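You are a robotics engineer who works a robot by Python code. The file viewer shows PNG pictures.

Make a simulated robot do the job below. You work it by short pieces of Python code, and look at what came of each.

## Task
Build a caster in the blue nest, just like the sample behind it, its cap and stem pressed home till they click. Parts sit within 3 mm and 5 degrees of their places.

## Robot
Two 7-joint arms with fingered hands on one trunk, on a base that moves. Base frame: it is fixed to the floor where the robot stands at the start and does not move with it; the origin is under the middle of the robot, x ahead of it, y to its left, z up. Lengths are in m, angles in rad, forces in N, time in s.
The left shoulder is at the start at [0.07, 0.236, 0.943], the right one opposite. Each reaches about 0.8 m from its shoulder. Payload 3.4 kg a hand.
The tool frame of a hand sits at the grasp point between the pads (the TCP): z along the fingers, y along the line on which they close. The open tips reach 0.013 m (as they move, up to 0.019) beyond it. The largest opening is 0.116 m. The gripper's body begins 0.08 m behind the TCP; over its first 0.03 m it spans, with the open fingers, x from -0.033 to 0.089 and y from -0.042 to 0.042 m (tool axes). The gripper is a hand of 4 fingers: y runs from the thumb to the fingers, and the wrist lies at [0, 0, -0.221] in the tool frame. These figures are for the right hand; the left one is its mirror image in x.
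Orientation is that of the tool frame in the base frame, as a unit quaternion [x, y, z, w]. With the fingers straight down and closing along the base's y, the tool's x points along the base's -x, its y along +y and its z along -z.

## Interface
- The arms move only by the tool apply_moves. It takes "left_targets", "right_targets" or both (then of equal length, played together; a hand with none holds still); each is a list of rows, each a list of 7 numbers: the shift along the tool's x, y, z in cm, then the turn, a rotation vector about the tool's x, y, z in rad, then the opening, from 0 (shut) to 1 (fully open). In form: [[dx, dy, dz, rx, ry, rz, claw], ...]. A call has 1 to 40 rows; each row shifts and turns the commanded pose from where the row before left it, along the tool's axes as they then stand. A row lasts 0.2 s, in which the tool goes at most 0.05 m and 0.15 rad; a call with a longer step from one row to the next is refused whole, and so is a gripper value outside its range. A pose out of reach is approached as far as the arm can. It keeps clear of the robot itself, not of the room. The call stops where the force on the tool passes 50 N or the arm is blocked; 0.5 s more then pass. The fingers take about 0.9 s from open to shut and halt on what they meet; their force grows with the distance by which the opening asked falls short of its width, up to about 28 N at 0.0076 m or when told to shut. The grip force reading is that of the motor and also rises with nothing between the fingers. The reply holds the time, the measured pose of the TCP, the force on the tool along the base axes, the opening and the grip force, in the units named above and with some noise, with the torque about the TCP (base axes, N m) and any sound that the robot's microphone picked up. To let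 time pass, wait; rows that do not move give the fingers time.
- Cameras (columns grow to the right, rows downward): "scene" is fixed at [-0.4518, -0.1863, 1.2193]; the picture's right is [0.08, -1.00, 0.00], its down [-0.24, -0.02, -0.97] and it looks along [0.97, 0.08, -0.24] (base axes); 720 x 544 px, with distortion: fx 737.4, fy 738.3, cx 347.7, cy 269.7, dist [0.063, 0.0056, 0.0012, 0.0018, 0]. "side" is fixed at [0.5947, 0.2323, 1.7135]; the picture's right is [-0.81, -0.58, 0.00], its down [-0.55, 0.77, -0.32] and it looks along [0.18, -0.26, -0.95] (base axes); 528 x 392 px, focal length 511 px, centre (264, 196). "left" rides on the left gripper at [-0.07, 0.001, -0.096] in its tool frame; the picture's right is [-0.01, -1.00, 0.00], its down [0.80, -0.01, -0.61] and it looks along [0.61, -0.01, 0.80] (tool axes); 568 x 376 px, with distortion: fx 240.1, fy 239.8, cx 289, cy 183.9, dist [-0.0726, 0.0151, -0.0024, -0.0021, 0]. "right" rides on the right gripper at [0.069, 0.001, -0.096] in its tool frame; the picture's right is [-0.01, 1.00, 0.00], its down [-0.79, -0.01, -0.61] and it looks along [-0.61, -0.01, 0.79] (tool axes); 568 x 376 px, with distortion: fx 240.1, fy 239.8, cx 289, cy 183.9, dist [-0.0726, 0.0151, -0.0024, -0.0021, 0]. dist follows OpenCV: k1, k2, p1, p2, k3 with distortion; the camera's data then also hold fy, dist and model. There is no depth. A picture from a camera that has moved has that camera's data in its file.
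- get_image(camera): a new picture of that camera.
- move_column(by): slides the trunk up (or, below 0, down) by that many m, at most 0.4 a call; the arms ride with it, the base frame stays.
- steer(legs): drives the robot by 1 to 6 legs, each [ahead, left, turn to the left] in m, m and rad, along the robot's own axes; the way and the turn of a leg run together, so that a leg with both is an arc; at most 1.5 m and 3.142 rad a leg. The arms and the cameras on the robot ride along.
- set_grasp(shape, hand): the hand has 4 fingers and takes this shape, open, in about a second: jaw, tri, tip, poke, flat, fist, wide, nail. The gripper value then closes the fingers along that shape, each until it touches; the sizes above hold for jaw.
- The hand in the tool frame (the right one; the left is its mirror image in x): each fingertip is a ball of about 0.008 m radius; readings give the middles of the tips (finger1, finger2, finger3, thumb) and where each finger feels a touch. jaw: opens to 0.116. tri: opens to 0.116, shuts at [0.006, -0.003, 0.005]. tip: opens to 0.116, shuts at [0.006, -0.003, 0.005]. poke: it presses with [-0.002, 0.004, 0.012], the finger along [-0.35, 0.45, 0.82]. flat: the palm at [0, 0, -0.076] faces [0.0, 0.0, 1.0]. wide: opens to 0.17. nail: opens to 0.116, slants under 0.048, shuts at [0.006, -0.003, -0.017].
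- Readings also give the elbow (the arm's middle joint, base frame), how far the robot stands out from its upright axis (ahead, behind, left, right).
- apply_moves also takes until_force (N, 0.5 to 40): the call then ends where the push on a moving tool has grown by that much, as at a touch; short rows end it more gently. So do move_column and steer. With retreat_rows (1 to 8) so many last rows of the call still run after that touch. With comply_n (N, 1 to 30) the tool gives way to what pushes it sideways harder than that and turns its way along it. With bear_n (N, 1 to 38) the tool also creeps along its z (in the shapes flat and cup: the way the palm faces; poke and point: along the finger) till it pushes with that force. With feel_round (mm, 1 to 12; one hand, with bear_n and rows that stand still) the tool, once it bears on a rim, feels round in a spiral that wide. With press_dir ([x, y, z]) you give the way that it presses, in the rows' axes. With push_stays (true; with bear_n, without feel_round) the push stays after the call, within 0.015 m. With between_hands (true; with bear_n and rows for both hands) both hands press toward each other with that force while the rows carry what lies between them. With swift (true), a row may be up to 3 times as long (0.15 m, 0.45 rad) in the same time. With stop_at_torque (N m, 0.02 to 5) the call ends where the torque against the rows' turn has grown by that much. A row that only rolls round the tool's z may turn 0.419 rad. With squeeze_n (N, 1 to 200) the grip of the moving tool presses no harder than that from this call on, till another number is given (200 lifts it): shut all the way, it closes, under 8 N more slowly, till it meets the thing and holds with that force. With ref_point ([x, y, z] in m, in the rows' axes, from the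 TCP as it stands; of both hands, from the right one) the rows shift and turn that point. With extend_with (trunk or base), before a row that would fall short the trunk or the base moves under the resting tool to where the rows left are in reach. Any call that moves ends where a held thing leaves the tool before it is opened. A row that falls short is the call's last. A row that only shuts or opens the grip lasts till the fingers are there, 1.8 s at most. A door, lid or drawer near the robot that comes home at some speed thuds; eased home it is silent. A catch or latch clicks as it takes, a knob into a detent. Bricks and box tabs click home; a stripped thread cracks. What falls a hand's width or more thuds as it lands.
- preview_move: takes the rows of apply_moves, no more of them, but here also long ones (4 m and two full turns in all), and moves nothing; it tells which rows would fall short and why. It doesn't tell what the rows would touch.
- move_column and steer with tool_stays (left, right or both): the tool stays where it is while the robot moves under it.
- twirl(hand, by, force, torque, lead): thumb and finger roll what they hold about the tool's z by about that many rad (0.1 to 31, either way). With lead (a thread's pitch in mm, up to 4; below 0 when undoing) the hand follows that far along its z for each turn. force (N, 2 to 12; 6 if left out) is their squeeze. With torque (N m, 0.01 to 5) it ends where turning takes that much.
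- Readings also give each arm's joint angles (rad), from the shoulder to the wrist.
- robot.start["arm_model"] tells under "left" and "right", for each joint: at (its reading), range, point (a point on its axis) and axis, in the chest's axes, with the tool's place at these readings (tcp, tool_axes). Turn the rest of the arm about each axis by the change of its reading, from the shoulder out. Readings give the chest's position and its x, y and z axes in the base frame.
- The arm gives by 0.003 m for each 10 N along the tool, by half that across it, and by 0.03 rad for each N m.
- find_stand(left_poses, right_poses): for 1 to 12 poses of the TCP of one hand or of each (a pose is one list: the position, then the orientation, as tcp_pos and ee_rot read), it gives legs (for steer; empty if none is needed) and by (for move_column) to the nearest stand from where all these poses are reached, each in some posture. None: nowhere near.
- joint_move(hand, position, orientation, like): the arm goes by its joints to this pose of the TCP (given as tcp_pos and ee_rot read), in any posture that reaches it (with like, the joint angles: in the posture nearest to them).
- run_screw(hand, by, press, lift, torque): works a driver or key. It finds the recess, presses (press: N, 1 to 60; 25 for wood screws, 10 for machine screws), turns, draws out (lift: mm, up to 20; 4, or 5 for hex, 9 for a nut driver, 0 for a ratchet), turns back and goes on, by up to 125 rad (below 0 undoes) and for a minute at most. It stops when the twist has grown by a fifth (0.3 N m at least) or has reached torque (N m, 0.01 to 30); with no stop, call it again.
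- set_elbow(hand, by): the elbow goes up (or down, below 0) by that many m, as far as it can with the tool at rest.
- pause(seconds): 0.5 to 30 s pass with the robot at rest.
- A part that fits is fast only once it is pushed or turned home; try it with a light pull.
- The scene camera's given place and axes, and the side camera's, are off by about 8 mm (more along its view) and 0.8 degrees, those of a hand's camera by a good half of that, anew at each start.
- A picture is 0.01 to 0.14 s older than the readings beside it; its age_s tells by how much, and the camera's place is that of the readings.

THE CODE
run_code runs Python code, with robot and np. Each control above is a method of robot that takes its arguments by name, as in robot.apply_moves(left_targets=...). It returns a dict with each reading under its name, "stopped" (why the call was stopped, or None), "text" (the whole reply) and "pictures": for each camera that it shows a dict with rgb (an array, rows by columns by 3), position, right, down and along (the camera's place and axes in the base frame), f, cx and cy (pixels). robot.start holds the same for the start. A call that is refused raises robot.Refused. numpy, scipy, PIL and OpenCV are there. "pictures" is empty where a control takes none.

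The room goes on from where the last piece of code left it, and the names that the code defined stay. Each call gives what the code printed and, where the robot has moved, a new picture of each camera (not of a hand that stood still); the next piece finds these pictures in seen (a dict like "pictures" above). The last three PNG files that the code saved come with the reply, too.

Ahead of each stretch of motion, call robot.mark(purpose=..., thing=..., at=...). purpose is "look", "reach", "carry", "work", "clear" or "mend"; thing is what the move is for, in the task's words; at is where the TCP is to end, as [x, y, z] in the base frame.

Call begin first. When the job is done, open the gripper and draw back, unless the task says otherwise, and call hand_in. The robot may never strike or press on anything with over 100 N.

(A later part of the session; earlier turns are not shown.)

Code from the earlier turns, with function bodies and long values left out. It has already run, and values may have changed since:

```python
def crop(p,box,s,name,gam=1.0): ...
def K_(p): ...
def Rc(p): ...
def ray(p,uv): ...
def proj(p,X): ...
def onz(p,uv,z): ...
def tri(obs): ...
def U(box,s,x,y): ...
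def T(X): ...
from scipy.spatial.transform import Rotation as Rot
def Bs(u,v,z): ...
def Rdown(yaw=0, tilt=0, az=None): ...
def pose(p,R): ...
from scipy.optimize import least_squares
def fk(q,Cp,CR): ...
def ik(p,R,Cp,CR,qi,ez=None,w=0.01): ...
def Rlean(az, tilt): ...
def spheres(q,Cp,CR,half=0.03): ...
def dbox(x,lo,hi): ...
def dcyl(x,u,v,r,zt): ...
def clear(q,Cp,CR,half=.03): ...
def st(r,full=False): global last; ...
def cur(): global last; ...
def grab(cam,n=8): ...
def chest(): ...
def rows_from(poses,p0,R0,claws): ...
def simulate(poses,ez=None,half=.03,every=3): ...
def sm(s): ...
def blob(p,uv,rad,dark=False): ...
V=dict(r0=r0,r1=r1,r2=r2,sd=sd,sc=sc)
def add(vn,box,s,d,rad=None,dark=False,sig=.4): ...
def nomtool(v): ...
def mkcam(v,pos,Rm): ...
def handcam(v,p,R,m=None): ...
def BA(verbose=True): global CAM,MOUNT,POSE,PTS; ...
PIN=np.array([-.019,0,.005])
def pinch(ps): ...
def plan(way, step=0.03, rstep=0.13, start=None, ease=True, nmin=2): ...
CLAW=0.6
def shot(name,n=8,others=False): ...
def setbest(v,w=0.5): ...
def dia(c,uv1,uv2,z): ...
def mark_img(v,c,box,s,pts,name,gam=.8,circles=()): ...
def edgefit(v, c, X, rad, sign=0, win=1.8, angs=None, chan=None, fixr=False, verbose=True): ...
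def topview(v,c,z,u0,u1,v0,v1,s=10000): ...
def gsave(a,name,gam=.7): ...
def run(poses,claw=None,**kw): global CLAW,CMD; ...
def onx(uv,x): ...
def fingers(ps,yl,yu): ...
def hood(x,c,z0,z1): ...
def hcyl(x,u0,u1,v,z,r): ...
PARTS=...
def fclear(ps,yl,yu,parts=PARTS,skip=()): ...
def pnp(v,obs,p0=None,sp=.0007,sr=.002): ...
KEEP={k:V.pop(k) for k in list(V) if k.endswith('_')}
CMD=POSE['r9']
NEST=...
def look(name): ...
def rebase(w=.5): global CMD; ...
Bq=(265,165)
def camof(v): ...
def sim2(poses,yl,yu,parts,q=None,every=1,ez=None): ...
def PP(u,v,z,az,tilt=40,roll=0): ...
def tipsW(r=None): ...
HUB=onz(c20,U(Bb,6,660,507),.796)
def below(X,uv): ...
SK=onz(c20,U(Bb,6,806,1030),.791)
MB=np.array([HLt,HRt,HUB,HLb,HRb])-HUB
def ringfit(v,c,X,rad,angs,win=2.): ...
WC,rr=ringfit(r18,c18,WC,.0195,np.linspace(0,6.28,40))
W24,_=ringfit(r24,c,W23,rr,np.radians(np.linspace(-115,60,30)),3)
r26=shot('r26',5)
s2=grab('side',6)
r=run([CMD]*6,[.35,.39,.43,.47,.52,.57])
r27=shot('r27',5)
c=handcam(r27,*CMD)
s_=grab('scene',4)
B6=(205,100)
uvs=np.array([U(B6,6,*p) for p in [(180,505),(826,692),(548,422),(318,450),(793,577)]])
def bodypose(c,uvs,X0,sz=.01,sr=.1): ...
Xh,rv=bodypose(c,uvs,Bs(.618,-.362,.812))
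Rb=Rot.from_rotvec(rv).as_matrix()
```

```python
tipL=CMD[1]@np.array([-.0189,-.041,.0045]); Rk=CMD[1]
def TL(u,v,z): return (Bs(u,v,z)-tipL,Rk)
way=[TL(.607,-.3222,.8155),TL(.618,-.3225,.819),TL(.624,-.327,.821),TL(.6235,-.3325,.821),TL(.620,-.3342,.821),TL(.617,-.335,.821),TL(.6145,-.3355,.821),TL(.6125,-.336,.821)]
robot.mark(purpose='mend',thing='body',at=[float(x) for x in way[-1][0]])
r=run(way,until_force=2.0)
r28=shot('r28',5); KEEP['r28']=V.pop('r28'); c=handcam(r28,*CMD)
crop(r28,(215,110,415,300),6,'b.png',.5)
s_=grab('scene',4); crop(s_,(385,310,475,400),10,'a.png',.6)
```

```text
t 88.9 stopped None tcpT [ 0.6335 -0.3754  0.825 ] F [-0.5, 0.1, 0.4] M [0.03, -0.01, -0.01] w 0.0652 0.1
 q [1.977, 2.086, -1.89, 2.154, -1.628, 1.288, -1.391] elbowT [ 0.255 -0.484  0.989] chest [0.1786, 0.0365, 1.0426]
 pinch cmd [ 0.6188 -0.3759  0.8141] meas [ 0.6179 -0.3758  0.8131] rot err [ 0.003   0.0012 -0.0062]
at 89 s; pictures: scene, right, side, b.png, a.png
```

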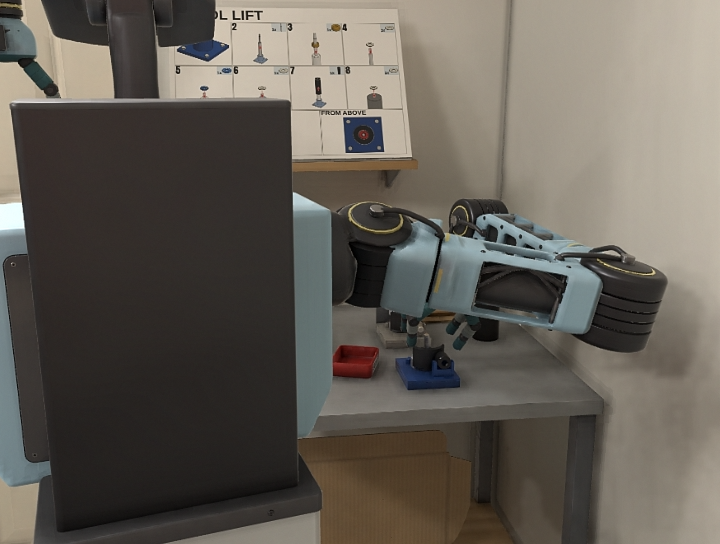

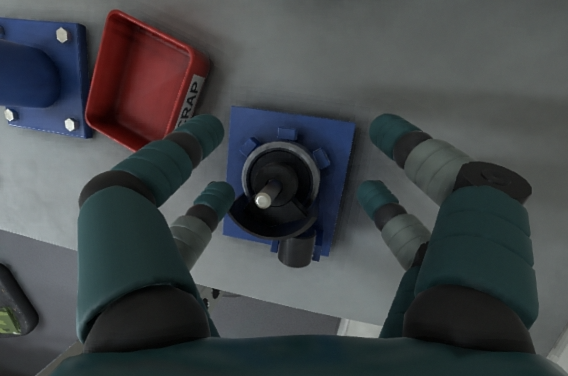

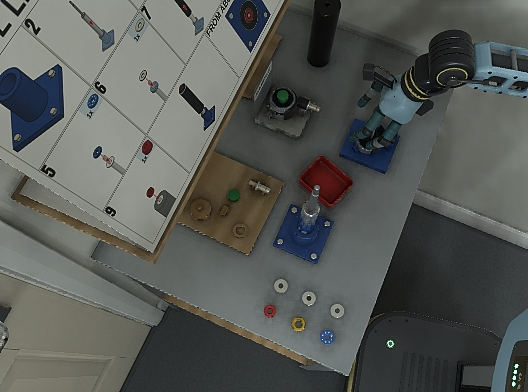

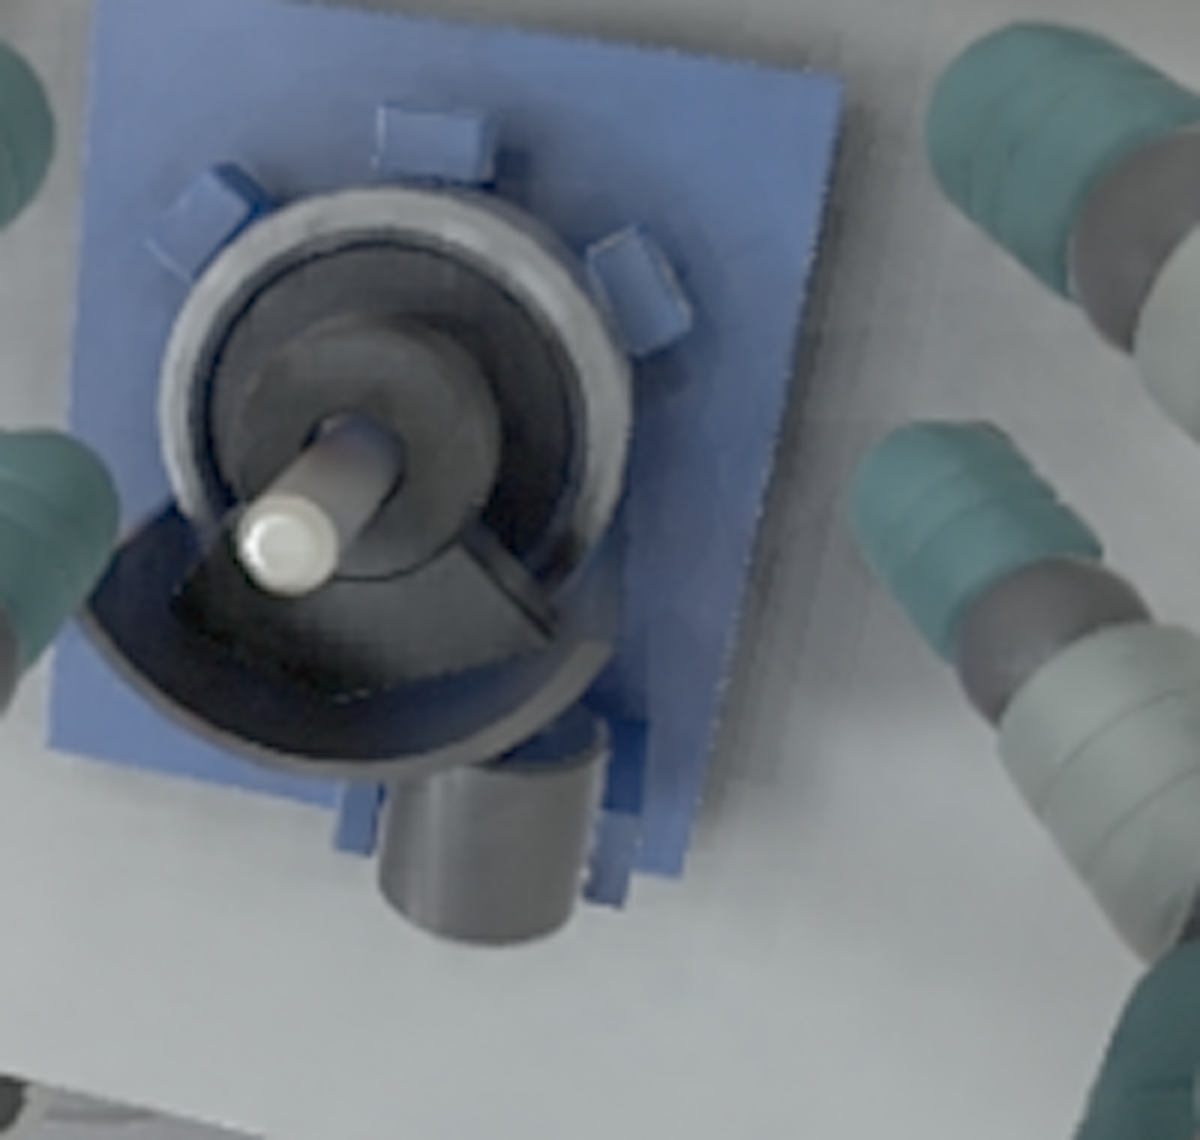

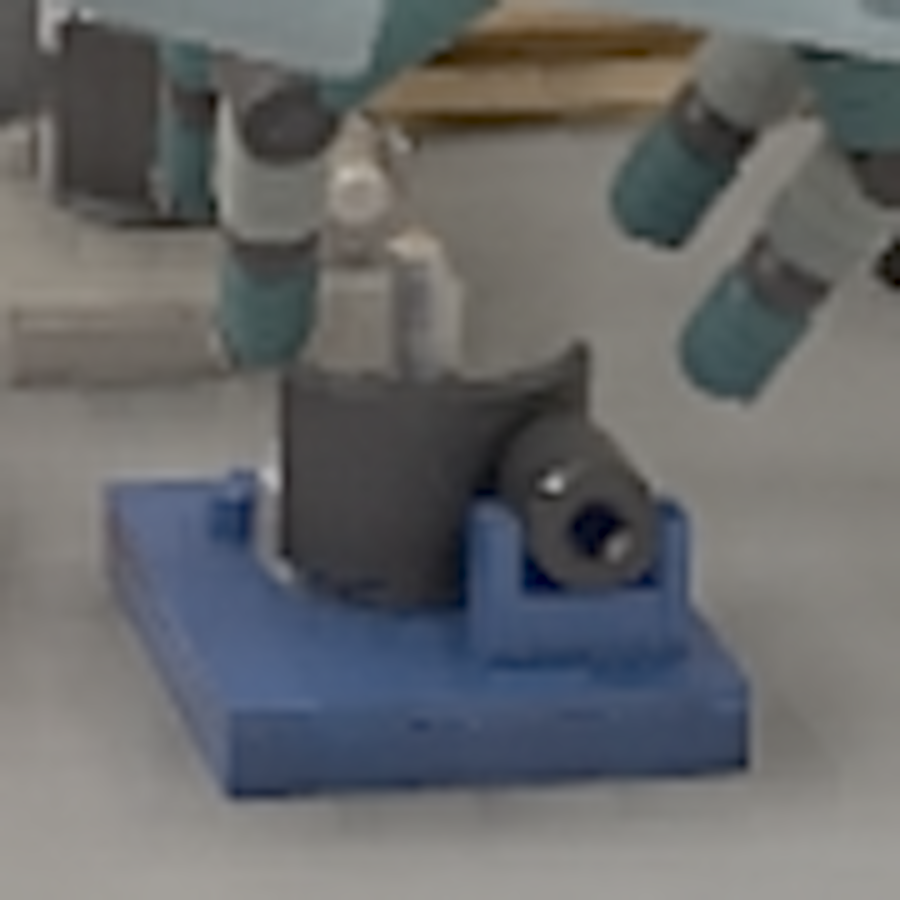

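```python
B6=(215,110); c=handcam(r28,*r28['tcp'])
print('axle',T(onz(c,U(B6,6,283,545),.831)))
X,e=tri([(c,U(B6,6,612,652)),(CAM['sc'],U((385,310),10,586,342))]); print('hood right top',T(X),e)
X,e=tri([(c,U(B6,6,74,606)),(CAM['sc'],U((385,310),10,281,370))]); print('hood left top',T(X),e)
X,e=tri([(c,U(B6,6,283,545)),(CAM['sc'],U((385,310),10,412,243))]); print('axle top',T(X),e)
for v,uv,u in [('own socket',U((385,310),10,597,530),.569),('sample stem end',U((385,310),10,357,190),.8028-.049-.0235)]:
    o,d=ray(CAM['sc'],uv); s=(u-T(o)[0])/T(d)[0]; print(v,T(o+s*d))
PARTS={k:PARTS[k] for k in ('cap','w2','stem','tray','sample','pole')}
PARTS['peg']=lambda x:min(dcyl(x,.8585,-.101,.004,.795),dcyl(x,.8585,-.101,.02,.785))
for az in (-125,-135,-145):
    sim2([PP(.921,-.0976,.805,az),PP(.921,-.0976,.78,az)],.038,.038,{k:v for k,v in PARTS.items() if k!='w2'},q=np.array([1.57,.72,-1.79,.85,-.94,.86,-2.38]))
```

```text
axle [ 0.6181 -0.3618  0.831 ]
hood right top [ 0.6083 -0.3886  0.8161] [array([-0.6, -0.3]), array([ 0.2, -0. ])]
hood left top [ 0.6021 -0.3378  0.8156] [array([-1.2, -0.5]), array([0.4, 0.1])]
axle top [ 0.6179 -0.3617  0.8306] [array([0., 0.]), array([-0., -0.])]
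own socket [ 0.569  -0.3803  0.7995]
sample stem end [ 0.7303 -0.3789  0.8015]
0 [ 0.921 -0.098  0.805] [ 1.6  0.6 -1.8  0.8 -1.   0.8 -2.3] 0.0 el [ 0.56 -0.3   1.04] {'shelf': (0.032, 'fore')} {}
1 [ 0.921 -0.098  0.78 ] [ 1.5  0.6 -1.8  0.8 -0.9  0.8 -2.4] 0.0 el [ 0.56 -0.3   1.02] {} {'tray': (6.0, (-0.019, -1)), 'peg': (1.1, (-0.019, -1))}
0 [ 0.921 -0.098  0.805] [ 1.6  0.7 -1.9  1.  -1.1  0.7 -2. ] 0.0 el [ 0.56 -0.31  1.05] {'shelf': (0.034, 'fore')} {}
1 [ 0.921 -0.098  0.78 ] [ 1.6  0.7 -1.9  1.  -1.1  0.7 -2. ] 0.0 el [ 0.56 -0.31  1.04] {} {'tray': (6.0, (-0.019, -1)), 'peg': (7.0, (-0.019, -1))}
0 [ 0.921 -0.098  0.805] [ 1.7  0.7 -2.1  1.1 -1.3  0.6 -1.6] 0.0 el [ 0.55 -0.31  1.07] {'shelf': (0.035, 'fore')} {}
1 [ 0.921 -0.098  0.78 ] [ 1.7  0.7 -2.1  1.1 -1.3  0.5 -1.6] 0.0 el [ 0.56 -0.31  1.05] {} {'tray': (6.0, (-0.019, -1)), 'peg': (14.1, (-0.019, -1))}
at 89 s; pictures: none, as the robot has not moved
```

```python
P0=pinch(CMD)
robot.mark(purpose='clear',thing='body',at=[float(x) for x in PP(P0[0]+.004,P0[1],.85,-171,23,9)[0]])
ps=plan([PP(P0[0]+.002,P0[1],.83,-171.2,23,9),PP(P0[0]+.006,P0[1]+.002,.852,-169,25,8)],step=.018)
r=run(ps); rebase(.4)
r29=look('r29')
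robot.mark(purpose='reach',thing='second wheel',at=[float(x) for x in PP(.921,-.0976,.78,-145)[0]])
ps=plan([PP(.70,-.31,.862,-155,33,4),PP(.81,-.205,.835,-146,40),PP(.89,-.125,.812,-145),PP(.919,-.099,.803,-145)],step=.034)
sim2(ps,.04,.04,PARTS,every=2)
r=run(ps,[CLAW]*4+[.52]*(len(ps)-4)); rebase(.4)
r30=look('r30'); c=handcam(r30,*CMD); Pw=CMD[0]+CMD[1]@PIN; X=np.array([Pw[0],Pw[1],.787])
mark_img(r30,c,(205,125,385,265),7,[X],'a.png',.6,circles=[(X,.0045),(X,.0118),(X-[0,0,.002],.025)])
crop(r29,(205,110,385,290),6,'b.png',.5)
```

```text
t 90.2 stopped None tcpT [ 0.6389 -0.3722  0.8641] F [0.2, -1.0, -0.6] M [0.0, -0.03, -0.02] w 0.0652 0.0
 q [2.016, 2.065, -1.799, 2.164, -1.583, 1.37, -1.4] elbowT [ 0.263 -0.482  0.99 ] chest [0.1786, 0.0365, 1.042]
 pinch cmd [ 0.6248 -0.3739  0.852 ] meas [ 0.6237 -0.3733  0.8516] rot err [-0.0011 -0.0011 -0.0058]
0 [ 0.638 -0.363  0.855] [ 2.   2.  -1.8  2.1 -1.6  1.3 -1.4] 0.0 el [ 0.28 -0.49  1.  ] {} {}
2 [ 0.674 -0.333  0.861] [ 2.   1.9 -1.9  2.1 -1.6  1.2 -1.5] 0.0 el [ 0.31 -0.49  1.01] {} {}
4 [ 0.717 -0.294  0.861] [ 2.   1.7 -1.9  2.  -1.6  1.1 -1.5] 0.0 el [ 0.35 -0.49  1.03] {} {}
6 [ 0.764 -0.25   0.85 ] [ 2.   1.5 -2.   1.9 -1.6  0.9 -1.5] 0.0 el [ 0.4  -0.47  1.05] {} {}
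8 [ 0.81  -0.205  0.835] [ 1.9  1.3 -2.   1.8 -1.6  0.7 -1.4] 0.0 el [ 0.45 -0.44  1.06] {} {}
10 [ 0.854 -0.161  0.823] [ 1.8  1.1 -2.   1.6 -1.5  0.7 -1.4] 0.0 el [ 0.5  -0.4   1.07] {'shelf': (0.034, 'wrist')} {}
12 [ 0.891 -0.124  0.812] [ 1.7  0.9 -2.   1.3 -1.5  0.6 -1.5] 0.0 el [ 0.53 -0.36  1.06] {'shelf': (0.035, 'wrist')} {'peg': (11.2, (-0.019, -1))}
14 [ 0.919 -0.099  0.803] [ 1.7  0.7 -1.9  1.1 -1.4  0.6 -1.6] 0.0 el [ 0.55 -0.32  1.05] {'shelf': (0.039, 'fore')} {'w2': (14.3, (-0.019, 1))}
t 93.9 stopped None tcpT [ 0.928  -0.0924  0.8203] F [-0.6, -0.3, 0.1] M [0.02, -0.04, -0.03] w 0.06 0.1
 q [1.665, 0.714, -1.915, 1.157, -1.403, 0.646, -1.553] elbowT [ 0.547 -0.323  1.058] chest [0.1795, 0.0368, 1.0437]
 pinch cmd [ 0.919 -0.099  0.803] meas [ 0.9187 -0.099   0.8043] rot err [-0.0021  0.0013  0.0011]
at 94 s; pictures: scene, right, side, a.png, b.png
```

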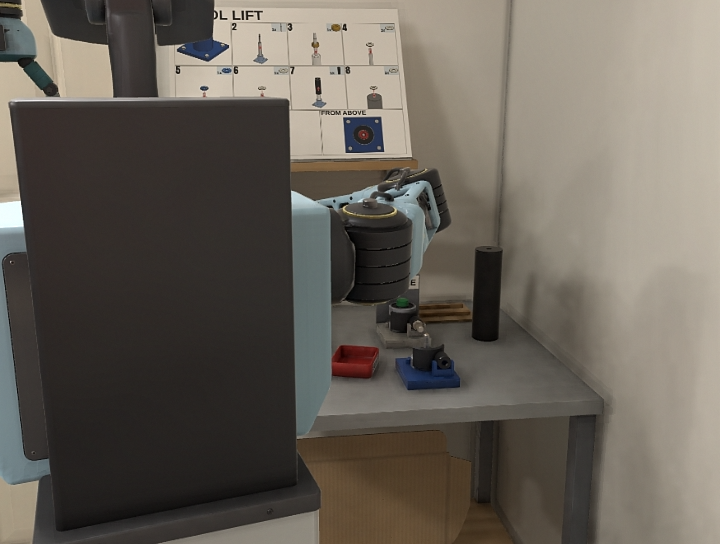

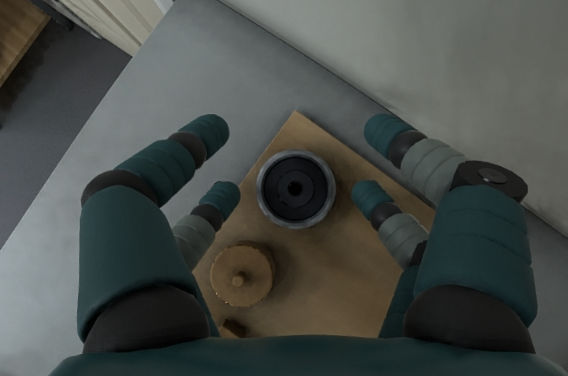

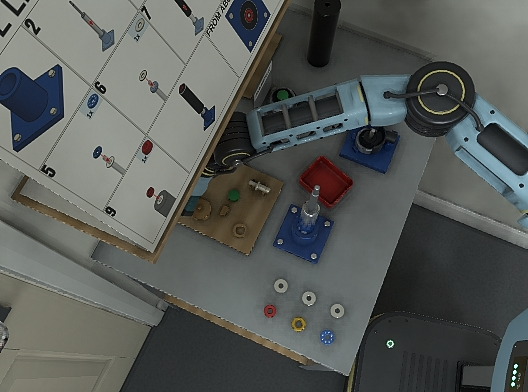

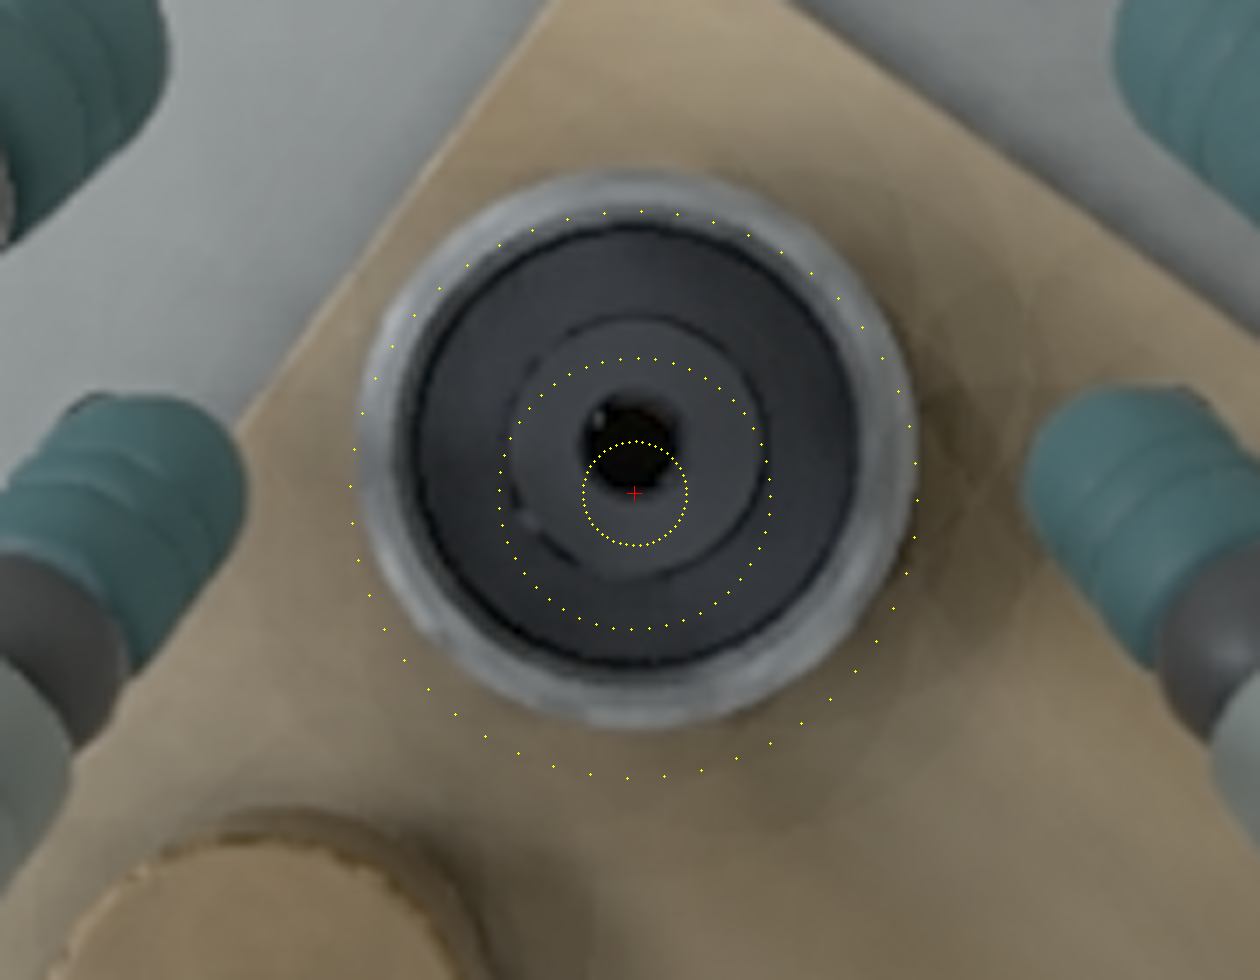

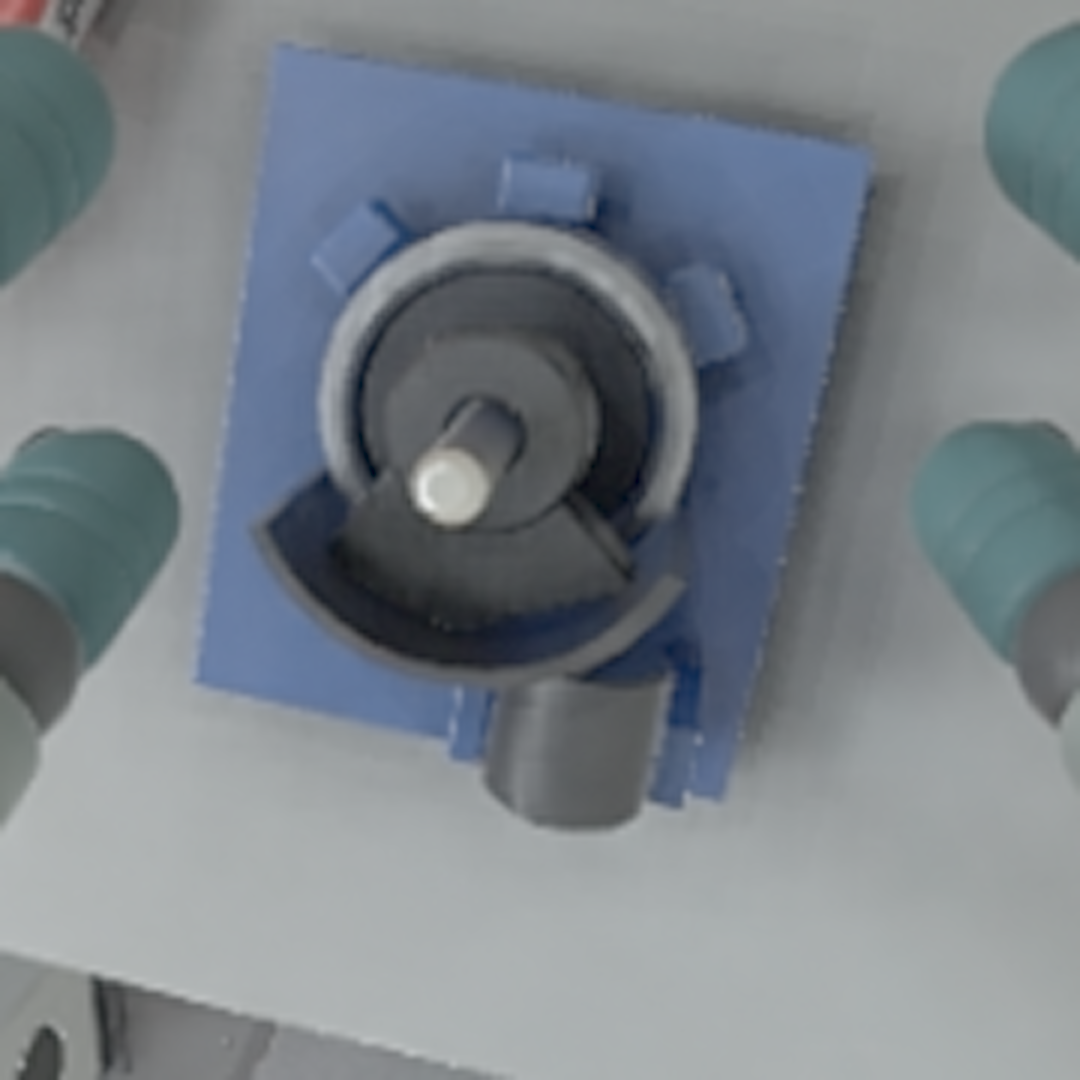

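```python
Wc,_=ringfit(r30,c,onz(c,U((205,125),7,636,446),.785),.0191,np.linspace(0,6.28,40))
w=T(Wc)+np.array([np.cos(np.radians(35)),np.sin(np.radians(35)),0])*.0003
r=run(plan([PP(w[0],w[1],.795,-145),PP(w[0],w[1],.780,-145)],step=.009))
r31=look('r31'); c=handcam(r31,*CMD); Pw=CMD[0]+CMD[1]@PIN; X=np.array([Pw[0],Pw[1],.787])
mark_img(r31,c,(205,125,385,265),7,[X],'a.png',.6,circles=[(X,.0045),(X,.0118),(X-[0,0,.002],.025)])
```

```text
ring [ 0.9223 -0.0966  0.785 ] 0.01923 0.08
t 95.1 stopped None tcpT [ 0.9315 -0.0901  0.7965] F [0.2, 0.5, -0.6] M [0.0, 0.0, 0.02] w 0.06 0.1
 q [1.607, 0.682, -1.906, 1.103, -1.396, 0.607, -1.581] elbowT [ 0.555 -0.315  1.041] chest [0.1797, 0.0369, 1.0437]
 pinch cmd [ 0.9226 -0.0964  0.78  ] meas [ 0.9222 -0.0967  0.7805] rot err [-0.0021  0.0013  0.0011]
at 95 s; pictures: scene, right, side, a.png
```

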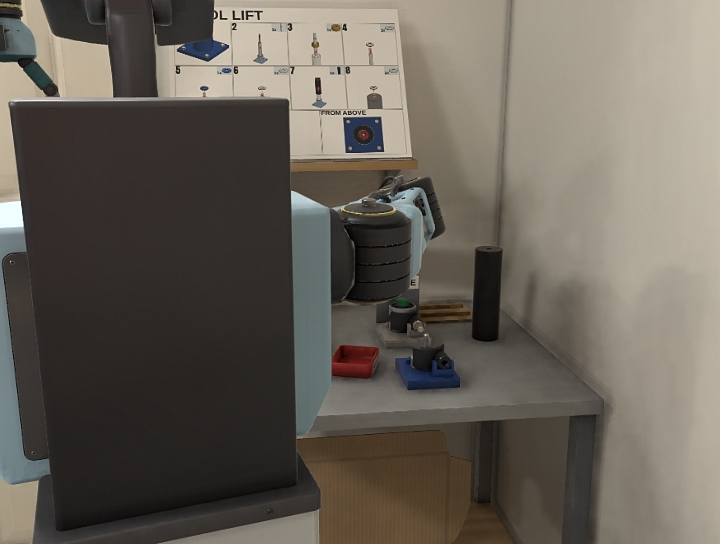

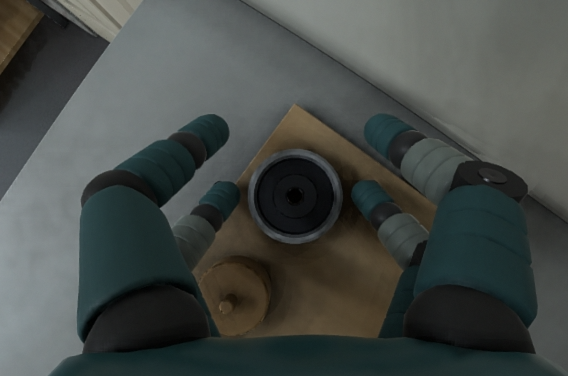

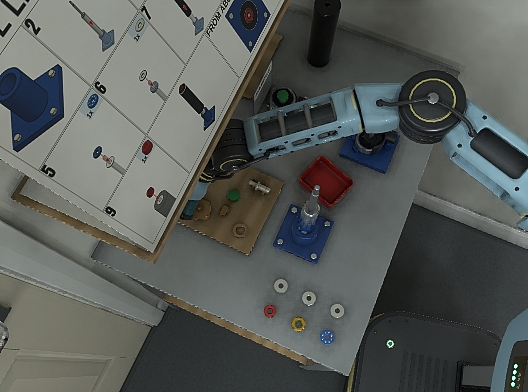

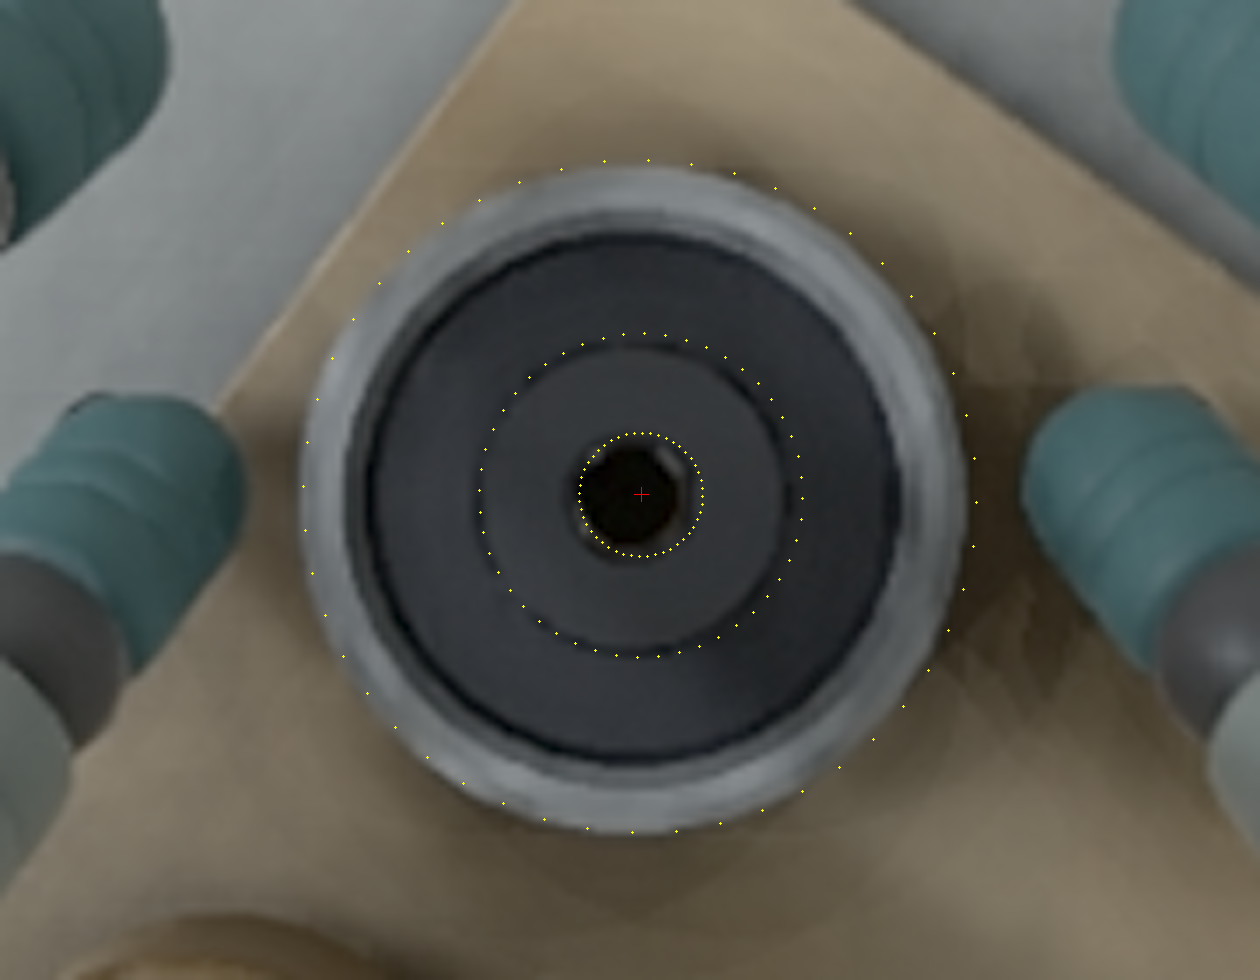

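```python
out=plan([PP(w[0]-.001,w[1]-.003,.790,-145),PP(.895,-.15,.805,-146),PP(.81,-.235,.830,-152),PP(.70,-.31,.860,-164),PP(.6183,-.3617,.851,-174)],step=.03)
q=sim2(out,.031,.027,{k:v for k,v in PARTS.items() if k!='w2'},every=3)
NEST['hood']=lambda x:hood(x,np.array([.618,-.3617]),.78,.817)
print(fclear(PP(.6183,-.3617,.817,-174),.0305,.027,NEST),fclear(PP(.6183,-.3617,.817,-174),.038,.038,NEST))
print(robot.preview_move(right_targets=rows_from(out+[PP(.6183,-.3617,.817,-174)],*CMD,[CLAW]*(len(out)+1)))['text'])
r=run([CMD],0.32,squeeze_n=7.5); print(r['right_fingertips'])
```

```text
0 [ 0.921 -0.101  0.792] [ 1.6  0.7 -1.9  1.1 -1.4  0.6 -1.6] 0.0 el [ 0.55 -0.32  1.05] {} {}
3 [ 0.891 -0.155  0.807] [ 1.7  0.9 -1.9  1.4 -1.5  0.6 -1.5] 0.0 el [ 0.52 -0.37  1.06] {} {}
6 [ 0.838 -0.212  0.823] [ 1.8  1.2 -2.   1.7 -1.6  0.7 -1.4] 0.0 el [ 0.47 -0.43  1.06] {} {}
9 [ 0.772 -0.264  0.843] [ 1.9  1.5 -1.9  2.  -1.8  0.8 -1.3] 0.0 el [ 0.39 -0.48  1.04] {} {}
12 [ 0.703 -0.308  0.86 ] [ 1.9  1.9 -1.9  2.2 -1.9  1.  -1.2] 0.0 el [ 0.31 -0.49  1.02] {} {}
15 [ 0.646 -0.345  0.857] [ 1.9  2.1 -1.8  2.4 -1.9  1.1 -1.2] 0.0 el [ 0.24 -0.48  1.  ] {} {}
17 [ 0.618 -0.362  0.851] [ 1.9  2.3 -1.8  2.5 -1.9  1.1 -1.2] 0.0 el [ 0.2  -0.47  0.99] {} {}
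{'hood': (-0.8, (-0.019, -1))} {'hood': (4.7, (-0.019, -1))}
every row is in reach
right fingertips at the last pose, as now bent (base frame): [[0.718, -0.256, 0.84], [0.69, -0.265, 0.816], [0.666, -0.193, 0.817], [0.695, -0.184, 0.84]]
t 97.0 stopped None tcpT [ 0.9314 -0.0901  0.7966] F [0.1, 0.8, 1.0] M [0.02, 0.0, 0.0] w 0.0384 0.0
 q [1.607, 0.682, -1.906, 1.103, -1.396, 0.607, -1.581] elbowT [ 0.555 -0.315  1.041] chest [0.1796, 0.0369, 1.0437]
 pinch cmd [ 0.9226 -0.0964  0.78  ] meas [ 0.9221 -0.0966  0.7806] rot err [-0.0021  0.0013  0.0011]
  right_mean force [-0.1, -0.08, 0.19]
  right_touch [None, [-0.0186, 0.0238, 0.0051], [-0.018, -0.0237, 0.0054], None]
[[0.0196, 0.0267, 0.0033], [-0.0188, 0.0315, 0.0053], [-0.0184, -0.0305, 0.0045], [0.0187, -0.0257, 0.0049]]
at 97 s; pictures: scene, right, side
```

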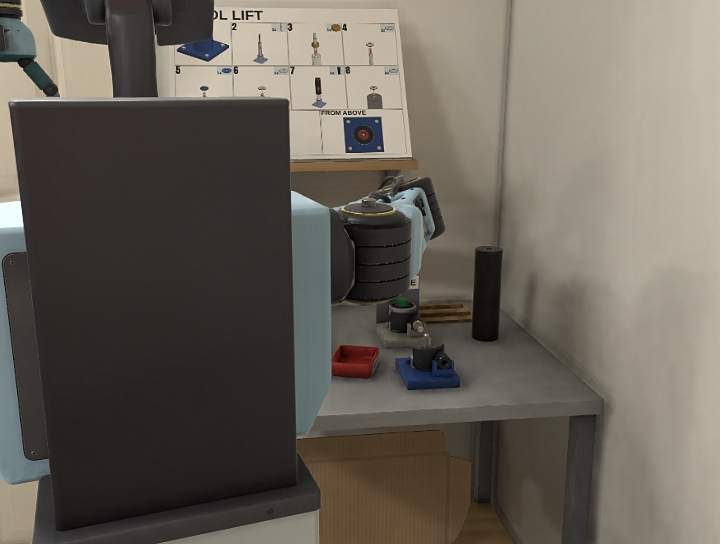

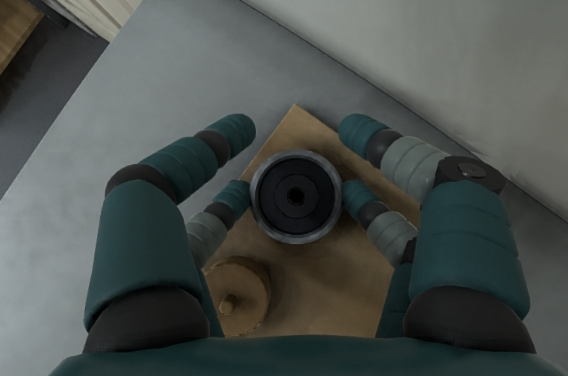

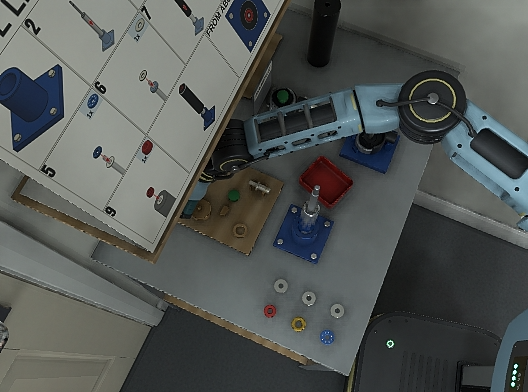

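```python
for z in (.819,.821,.823,.825): print(z,fclear(PP(.6183,-.3617,z,-166),.0305,.027,NEST))
out=plan([PP(w[0]-.001,w[1]-.003,.790,-145),PP(.895,-.15,.805,-146),PP(.81,-.235,.830,-150),PP(.70,-.31,.860,-159),PP(.6183,-.3617,.850,-166)],step=.03)
robot.mark(purpose='carry',thing='second wheel',at=[float(x) for x in PP(.6183,-.3617,.822,-166)[0]])
r=run(out); rebase(.4)
r32=look('r32'); c=handcam(r32,*CMD); Pw=CMD[0]+CMD[1]@PIN
crop(r32,(265,165,325,225),16,'a.png',.6)
```

```text
0.819 {'hood': (-3.4, (-0.019, -1))}
0.821 {'hood': (-2.2, (-0.019, -1))}
0.823 {'hood': (-0.7, (-0.019, -1))}
0.825 {'hood': (1.0, (-0.019, -1))}
t 101.2 stopped None tcpT [ 0.6279 -0.3586  0.8654] F [-0.1, 0.1, -0.1] M [0.0, -0.01, 0.0] w 0.0379 0.1
 q [1.969, 2.314, -1.817, 2.416, -1.77, 1.103, -1.477] elbowT [ 0.198 -0.461  0.966] chest [0.1785, 0.0363, 1.0404]
 pinch cmd [ 0.6183 -0.3617  0.85  ] meas [ 0.6169 -0.3613  0.8493] rot err [ 0.0055 -0.0018 -0.0021]
  right_touch [None, [-0.0188, 0.0248, 0.0054], [-0.0183, -0.0238, 0.0055], None]
at 101 s; pictures: scene, right, side, a.png
```

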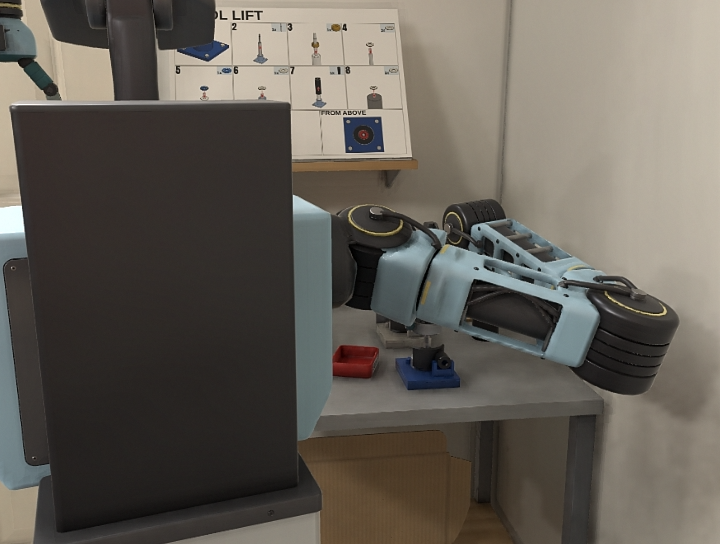

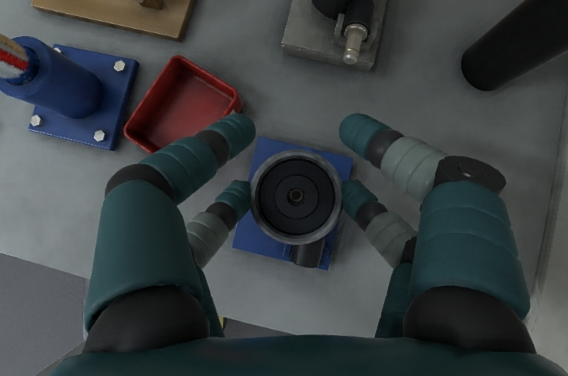

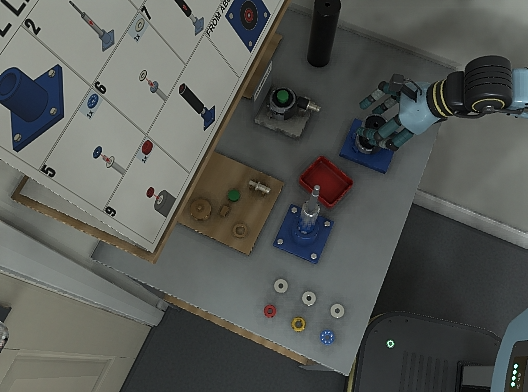

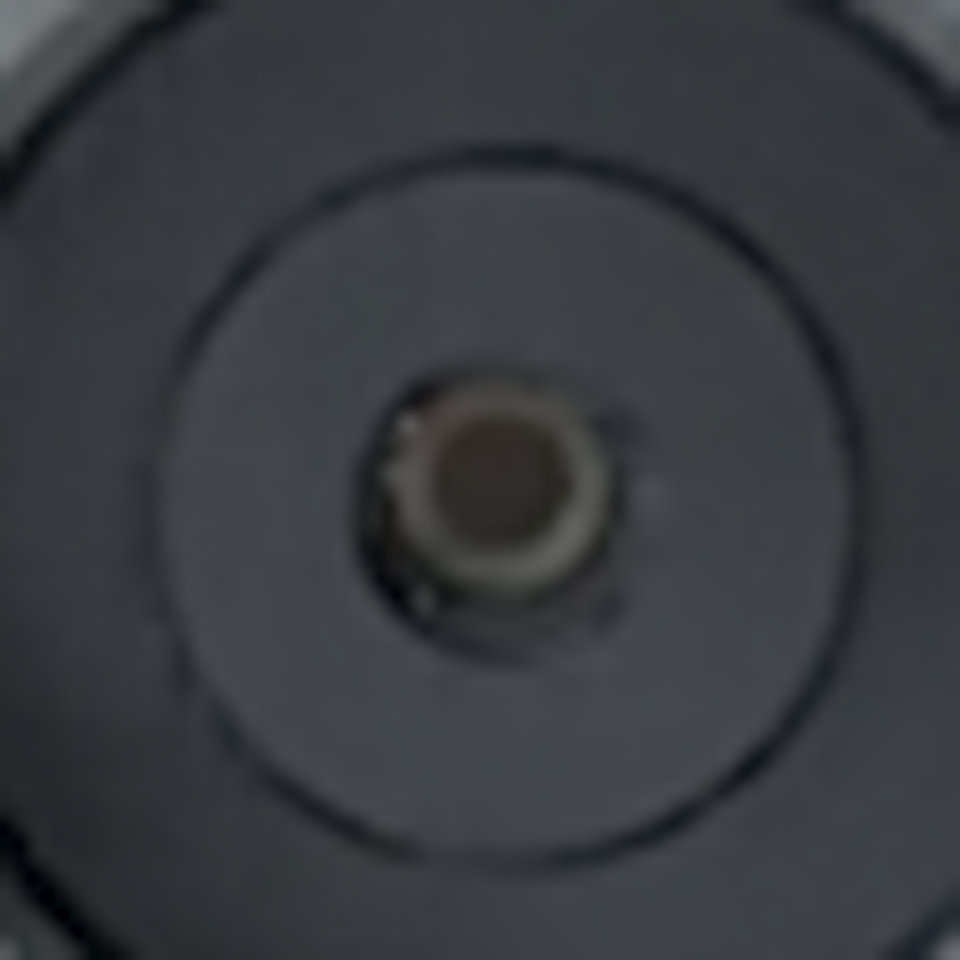

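```python
At=T(onz(c,U(Bq,16,501,483),.831)); Ht=T(onz(c,U(Bq,16,505,512),Pw[2]+.0065)); print(At,Ht,T(Pw))
t_=T(Pw)[:2]+(At-Ht)[:2]*.9
zs=[.8475,.845,.842,.839,.836,.832,.829,.826]
r=run([PP(t_[0],t_[1],z,-166) for z in zs],until_force=1.5)
r33=look('r33'); c=handcam(r33,*CMD)
crop(r33,(215,120,375,290),6,'a.png',.6)
s_=grab('scene',4); crop(s_,(385,310,475,400),10,'b.png',.6)
```

```text
[ 0.6181 -0.3619  0.831 ] [ 0.6171 -0.3617  0.8562] [ 0.6178 -0.3615  0.8497]
t 103.5 stopped None tcpT [ 0.6302 -0.3585  0.8402] F [-0.3, 0.0, -0.6] M [0.01, 0.02, 0.05] w 0.0375 0.1
 q [1.955, 2.327, -1.901, 2.405, -1.831, 1.033, -1.485] elbowT [ 0.199 -0.461  0.968] chest [0.1785, 0.0362, 1.0399]
 pinch cmd [ 0.6187 -0.3617  0.826 ] meas [ 0.6192 -0.3611  0.8241] rot err [ 0.0055 -0.0018 -0.0021]
  right_touch [None, [-0.0195, 0.0246, 0.005], [-0.0184, -0.0241, 0.0049], None]
at 103 s; pictures: scene, right, side, a.png, b.png
```

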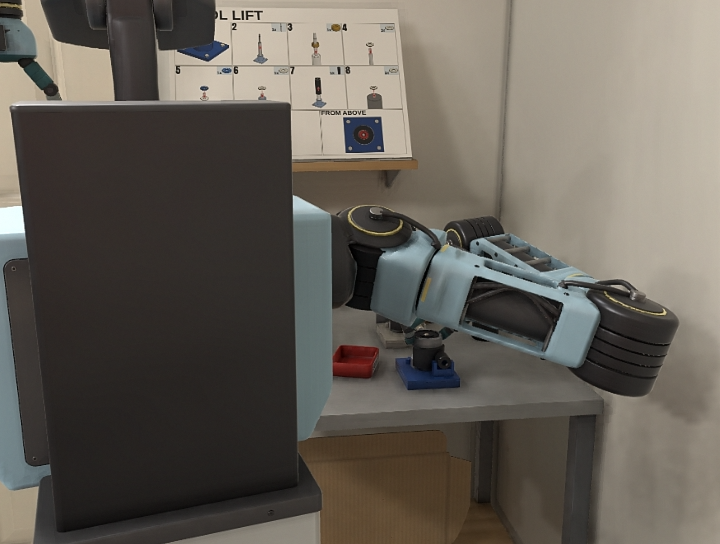

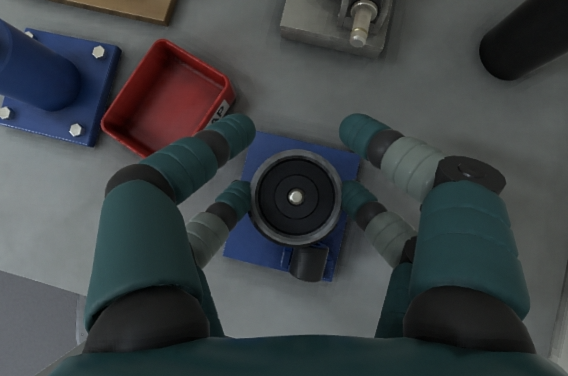

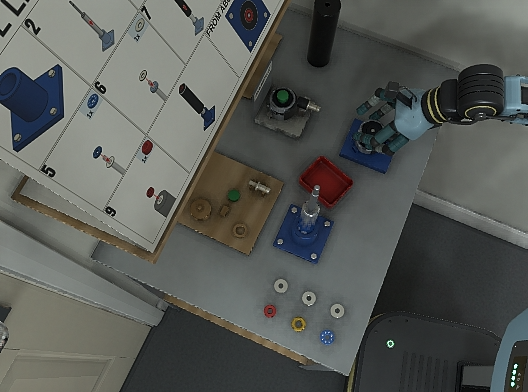

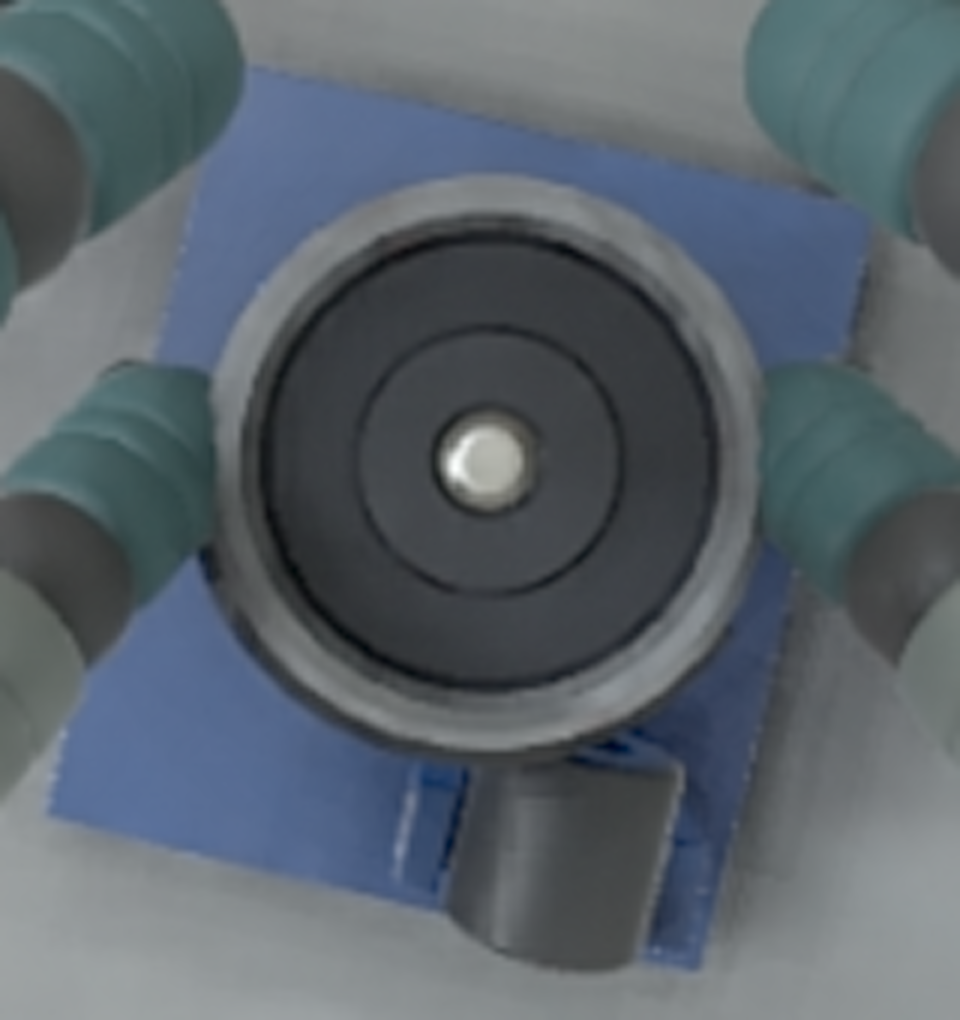

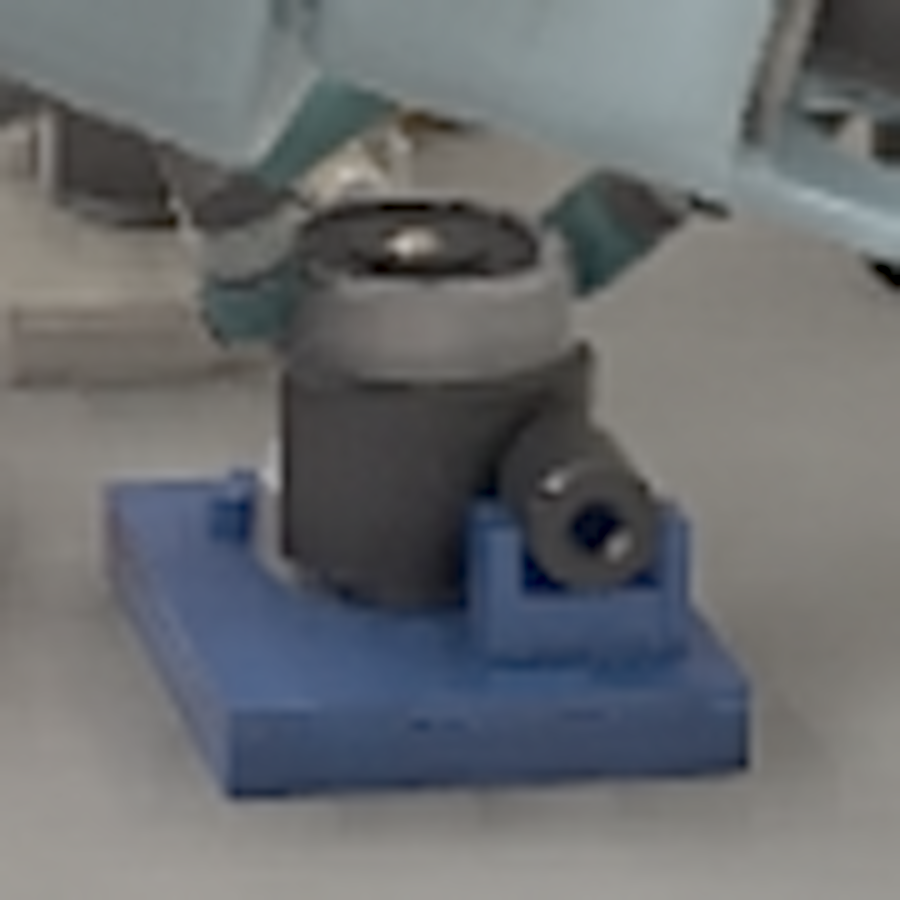

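```python
robot.mark(purpose='clear',thing='second wheel',at=[float(x) for x in PP(.622,-.36,.85,-164)[0]])
ps=[CMD,CMD,CMD]+[PP(t_[0],t_[1],z,-166) for z in (.83,.84)]+[PP(.621,-.360,.851,-164)]
r=run(ps,[.42,.50,.50,.50,.50,.50]); rebase(.4)
r34=look('r34'); s34=grab('scene',4)
PARTS.pop('w2',None); PARTS['block']=lambda x:dbox(x,(.808,-.128,.76),(.824,-.109,.78))
PARTS['stem']=lambda x:min(hcyl(x,.748,.792,-.186,.79,.009),dbox(x,(.75,-.196,.76),(.79,-.176,.787)))
for az in (-110,-120,-130): sim2([PP(.8125,-.1538,.776,az)],.023,.023,{k:v for k,v in PARTS.items() if k!='cap'},q=np.array([1.8,1.16,-2.1,1.57,-1.,.78,-2.4]))
crop(r34,(215,120,375,290),6,'a.png',.6); crop(s34,(365,290,475,400),9,'b.png',.6)
```

```text
t 107.8 stopped None tcpT [ 0.6328 -0.3582  0.8651] F [0.2, -0.4, 0.1] M [-0.01, 0.0, -0.04] w 0.0572 0.0
 q [1.962, 2.292, -1.808, 2.389, -1.731, 1.1, -1.52] elbowT [ 0.206 -0.465  0.973] chest [0.1785, 0.0362, 1.0399]
 pinch cmd [ 0.621 -0.36   0.851] meas [ 0.6219 -0.3613  0.8491] rot err [ 0.0039  0.0035 -0.    ]
0 [ 0.812 -0.154  0.776] [ 1.7  1.  -2.   1.4 -0.8  0.8 -2.6] 0.0 el [ 0.5  -0.4   1.05] {} {'stem': (7.6, (-0.019, -1)), 'tray': (2.0, (-0.019, -1)), 'peg': (14.4, (0.019, 1)), 'block': (13.6, (0.019, -1))}
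0 [ 0.812 -0.154  0.776] [ 1.8  1.1 -2.1  1.5 -1.   0.6 -2.3] 0.0 el [ 0.49 -0.41  1.06] {} {'stem': (13.6, (-0.019, -1)), 'tray': (2.0, (-0.019, -1)), 'block': (12.4, (0.019, -1))}
0 [ 0.812 -0.154  0.776] [ 1.9  1.1 -2.2  1.6 -1.2  0.5 -1.9] 0.0 el [ 0.49 -0.41  1.07] {} {'tray': (2.0, (-0.019, -1)), 'block': (9.1, (-0.019, -1))}
at 108 s; pictures: scene, right, side, a.png, b.png
```

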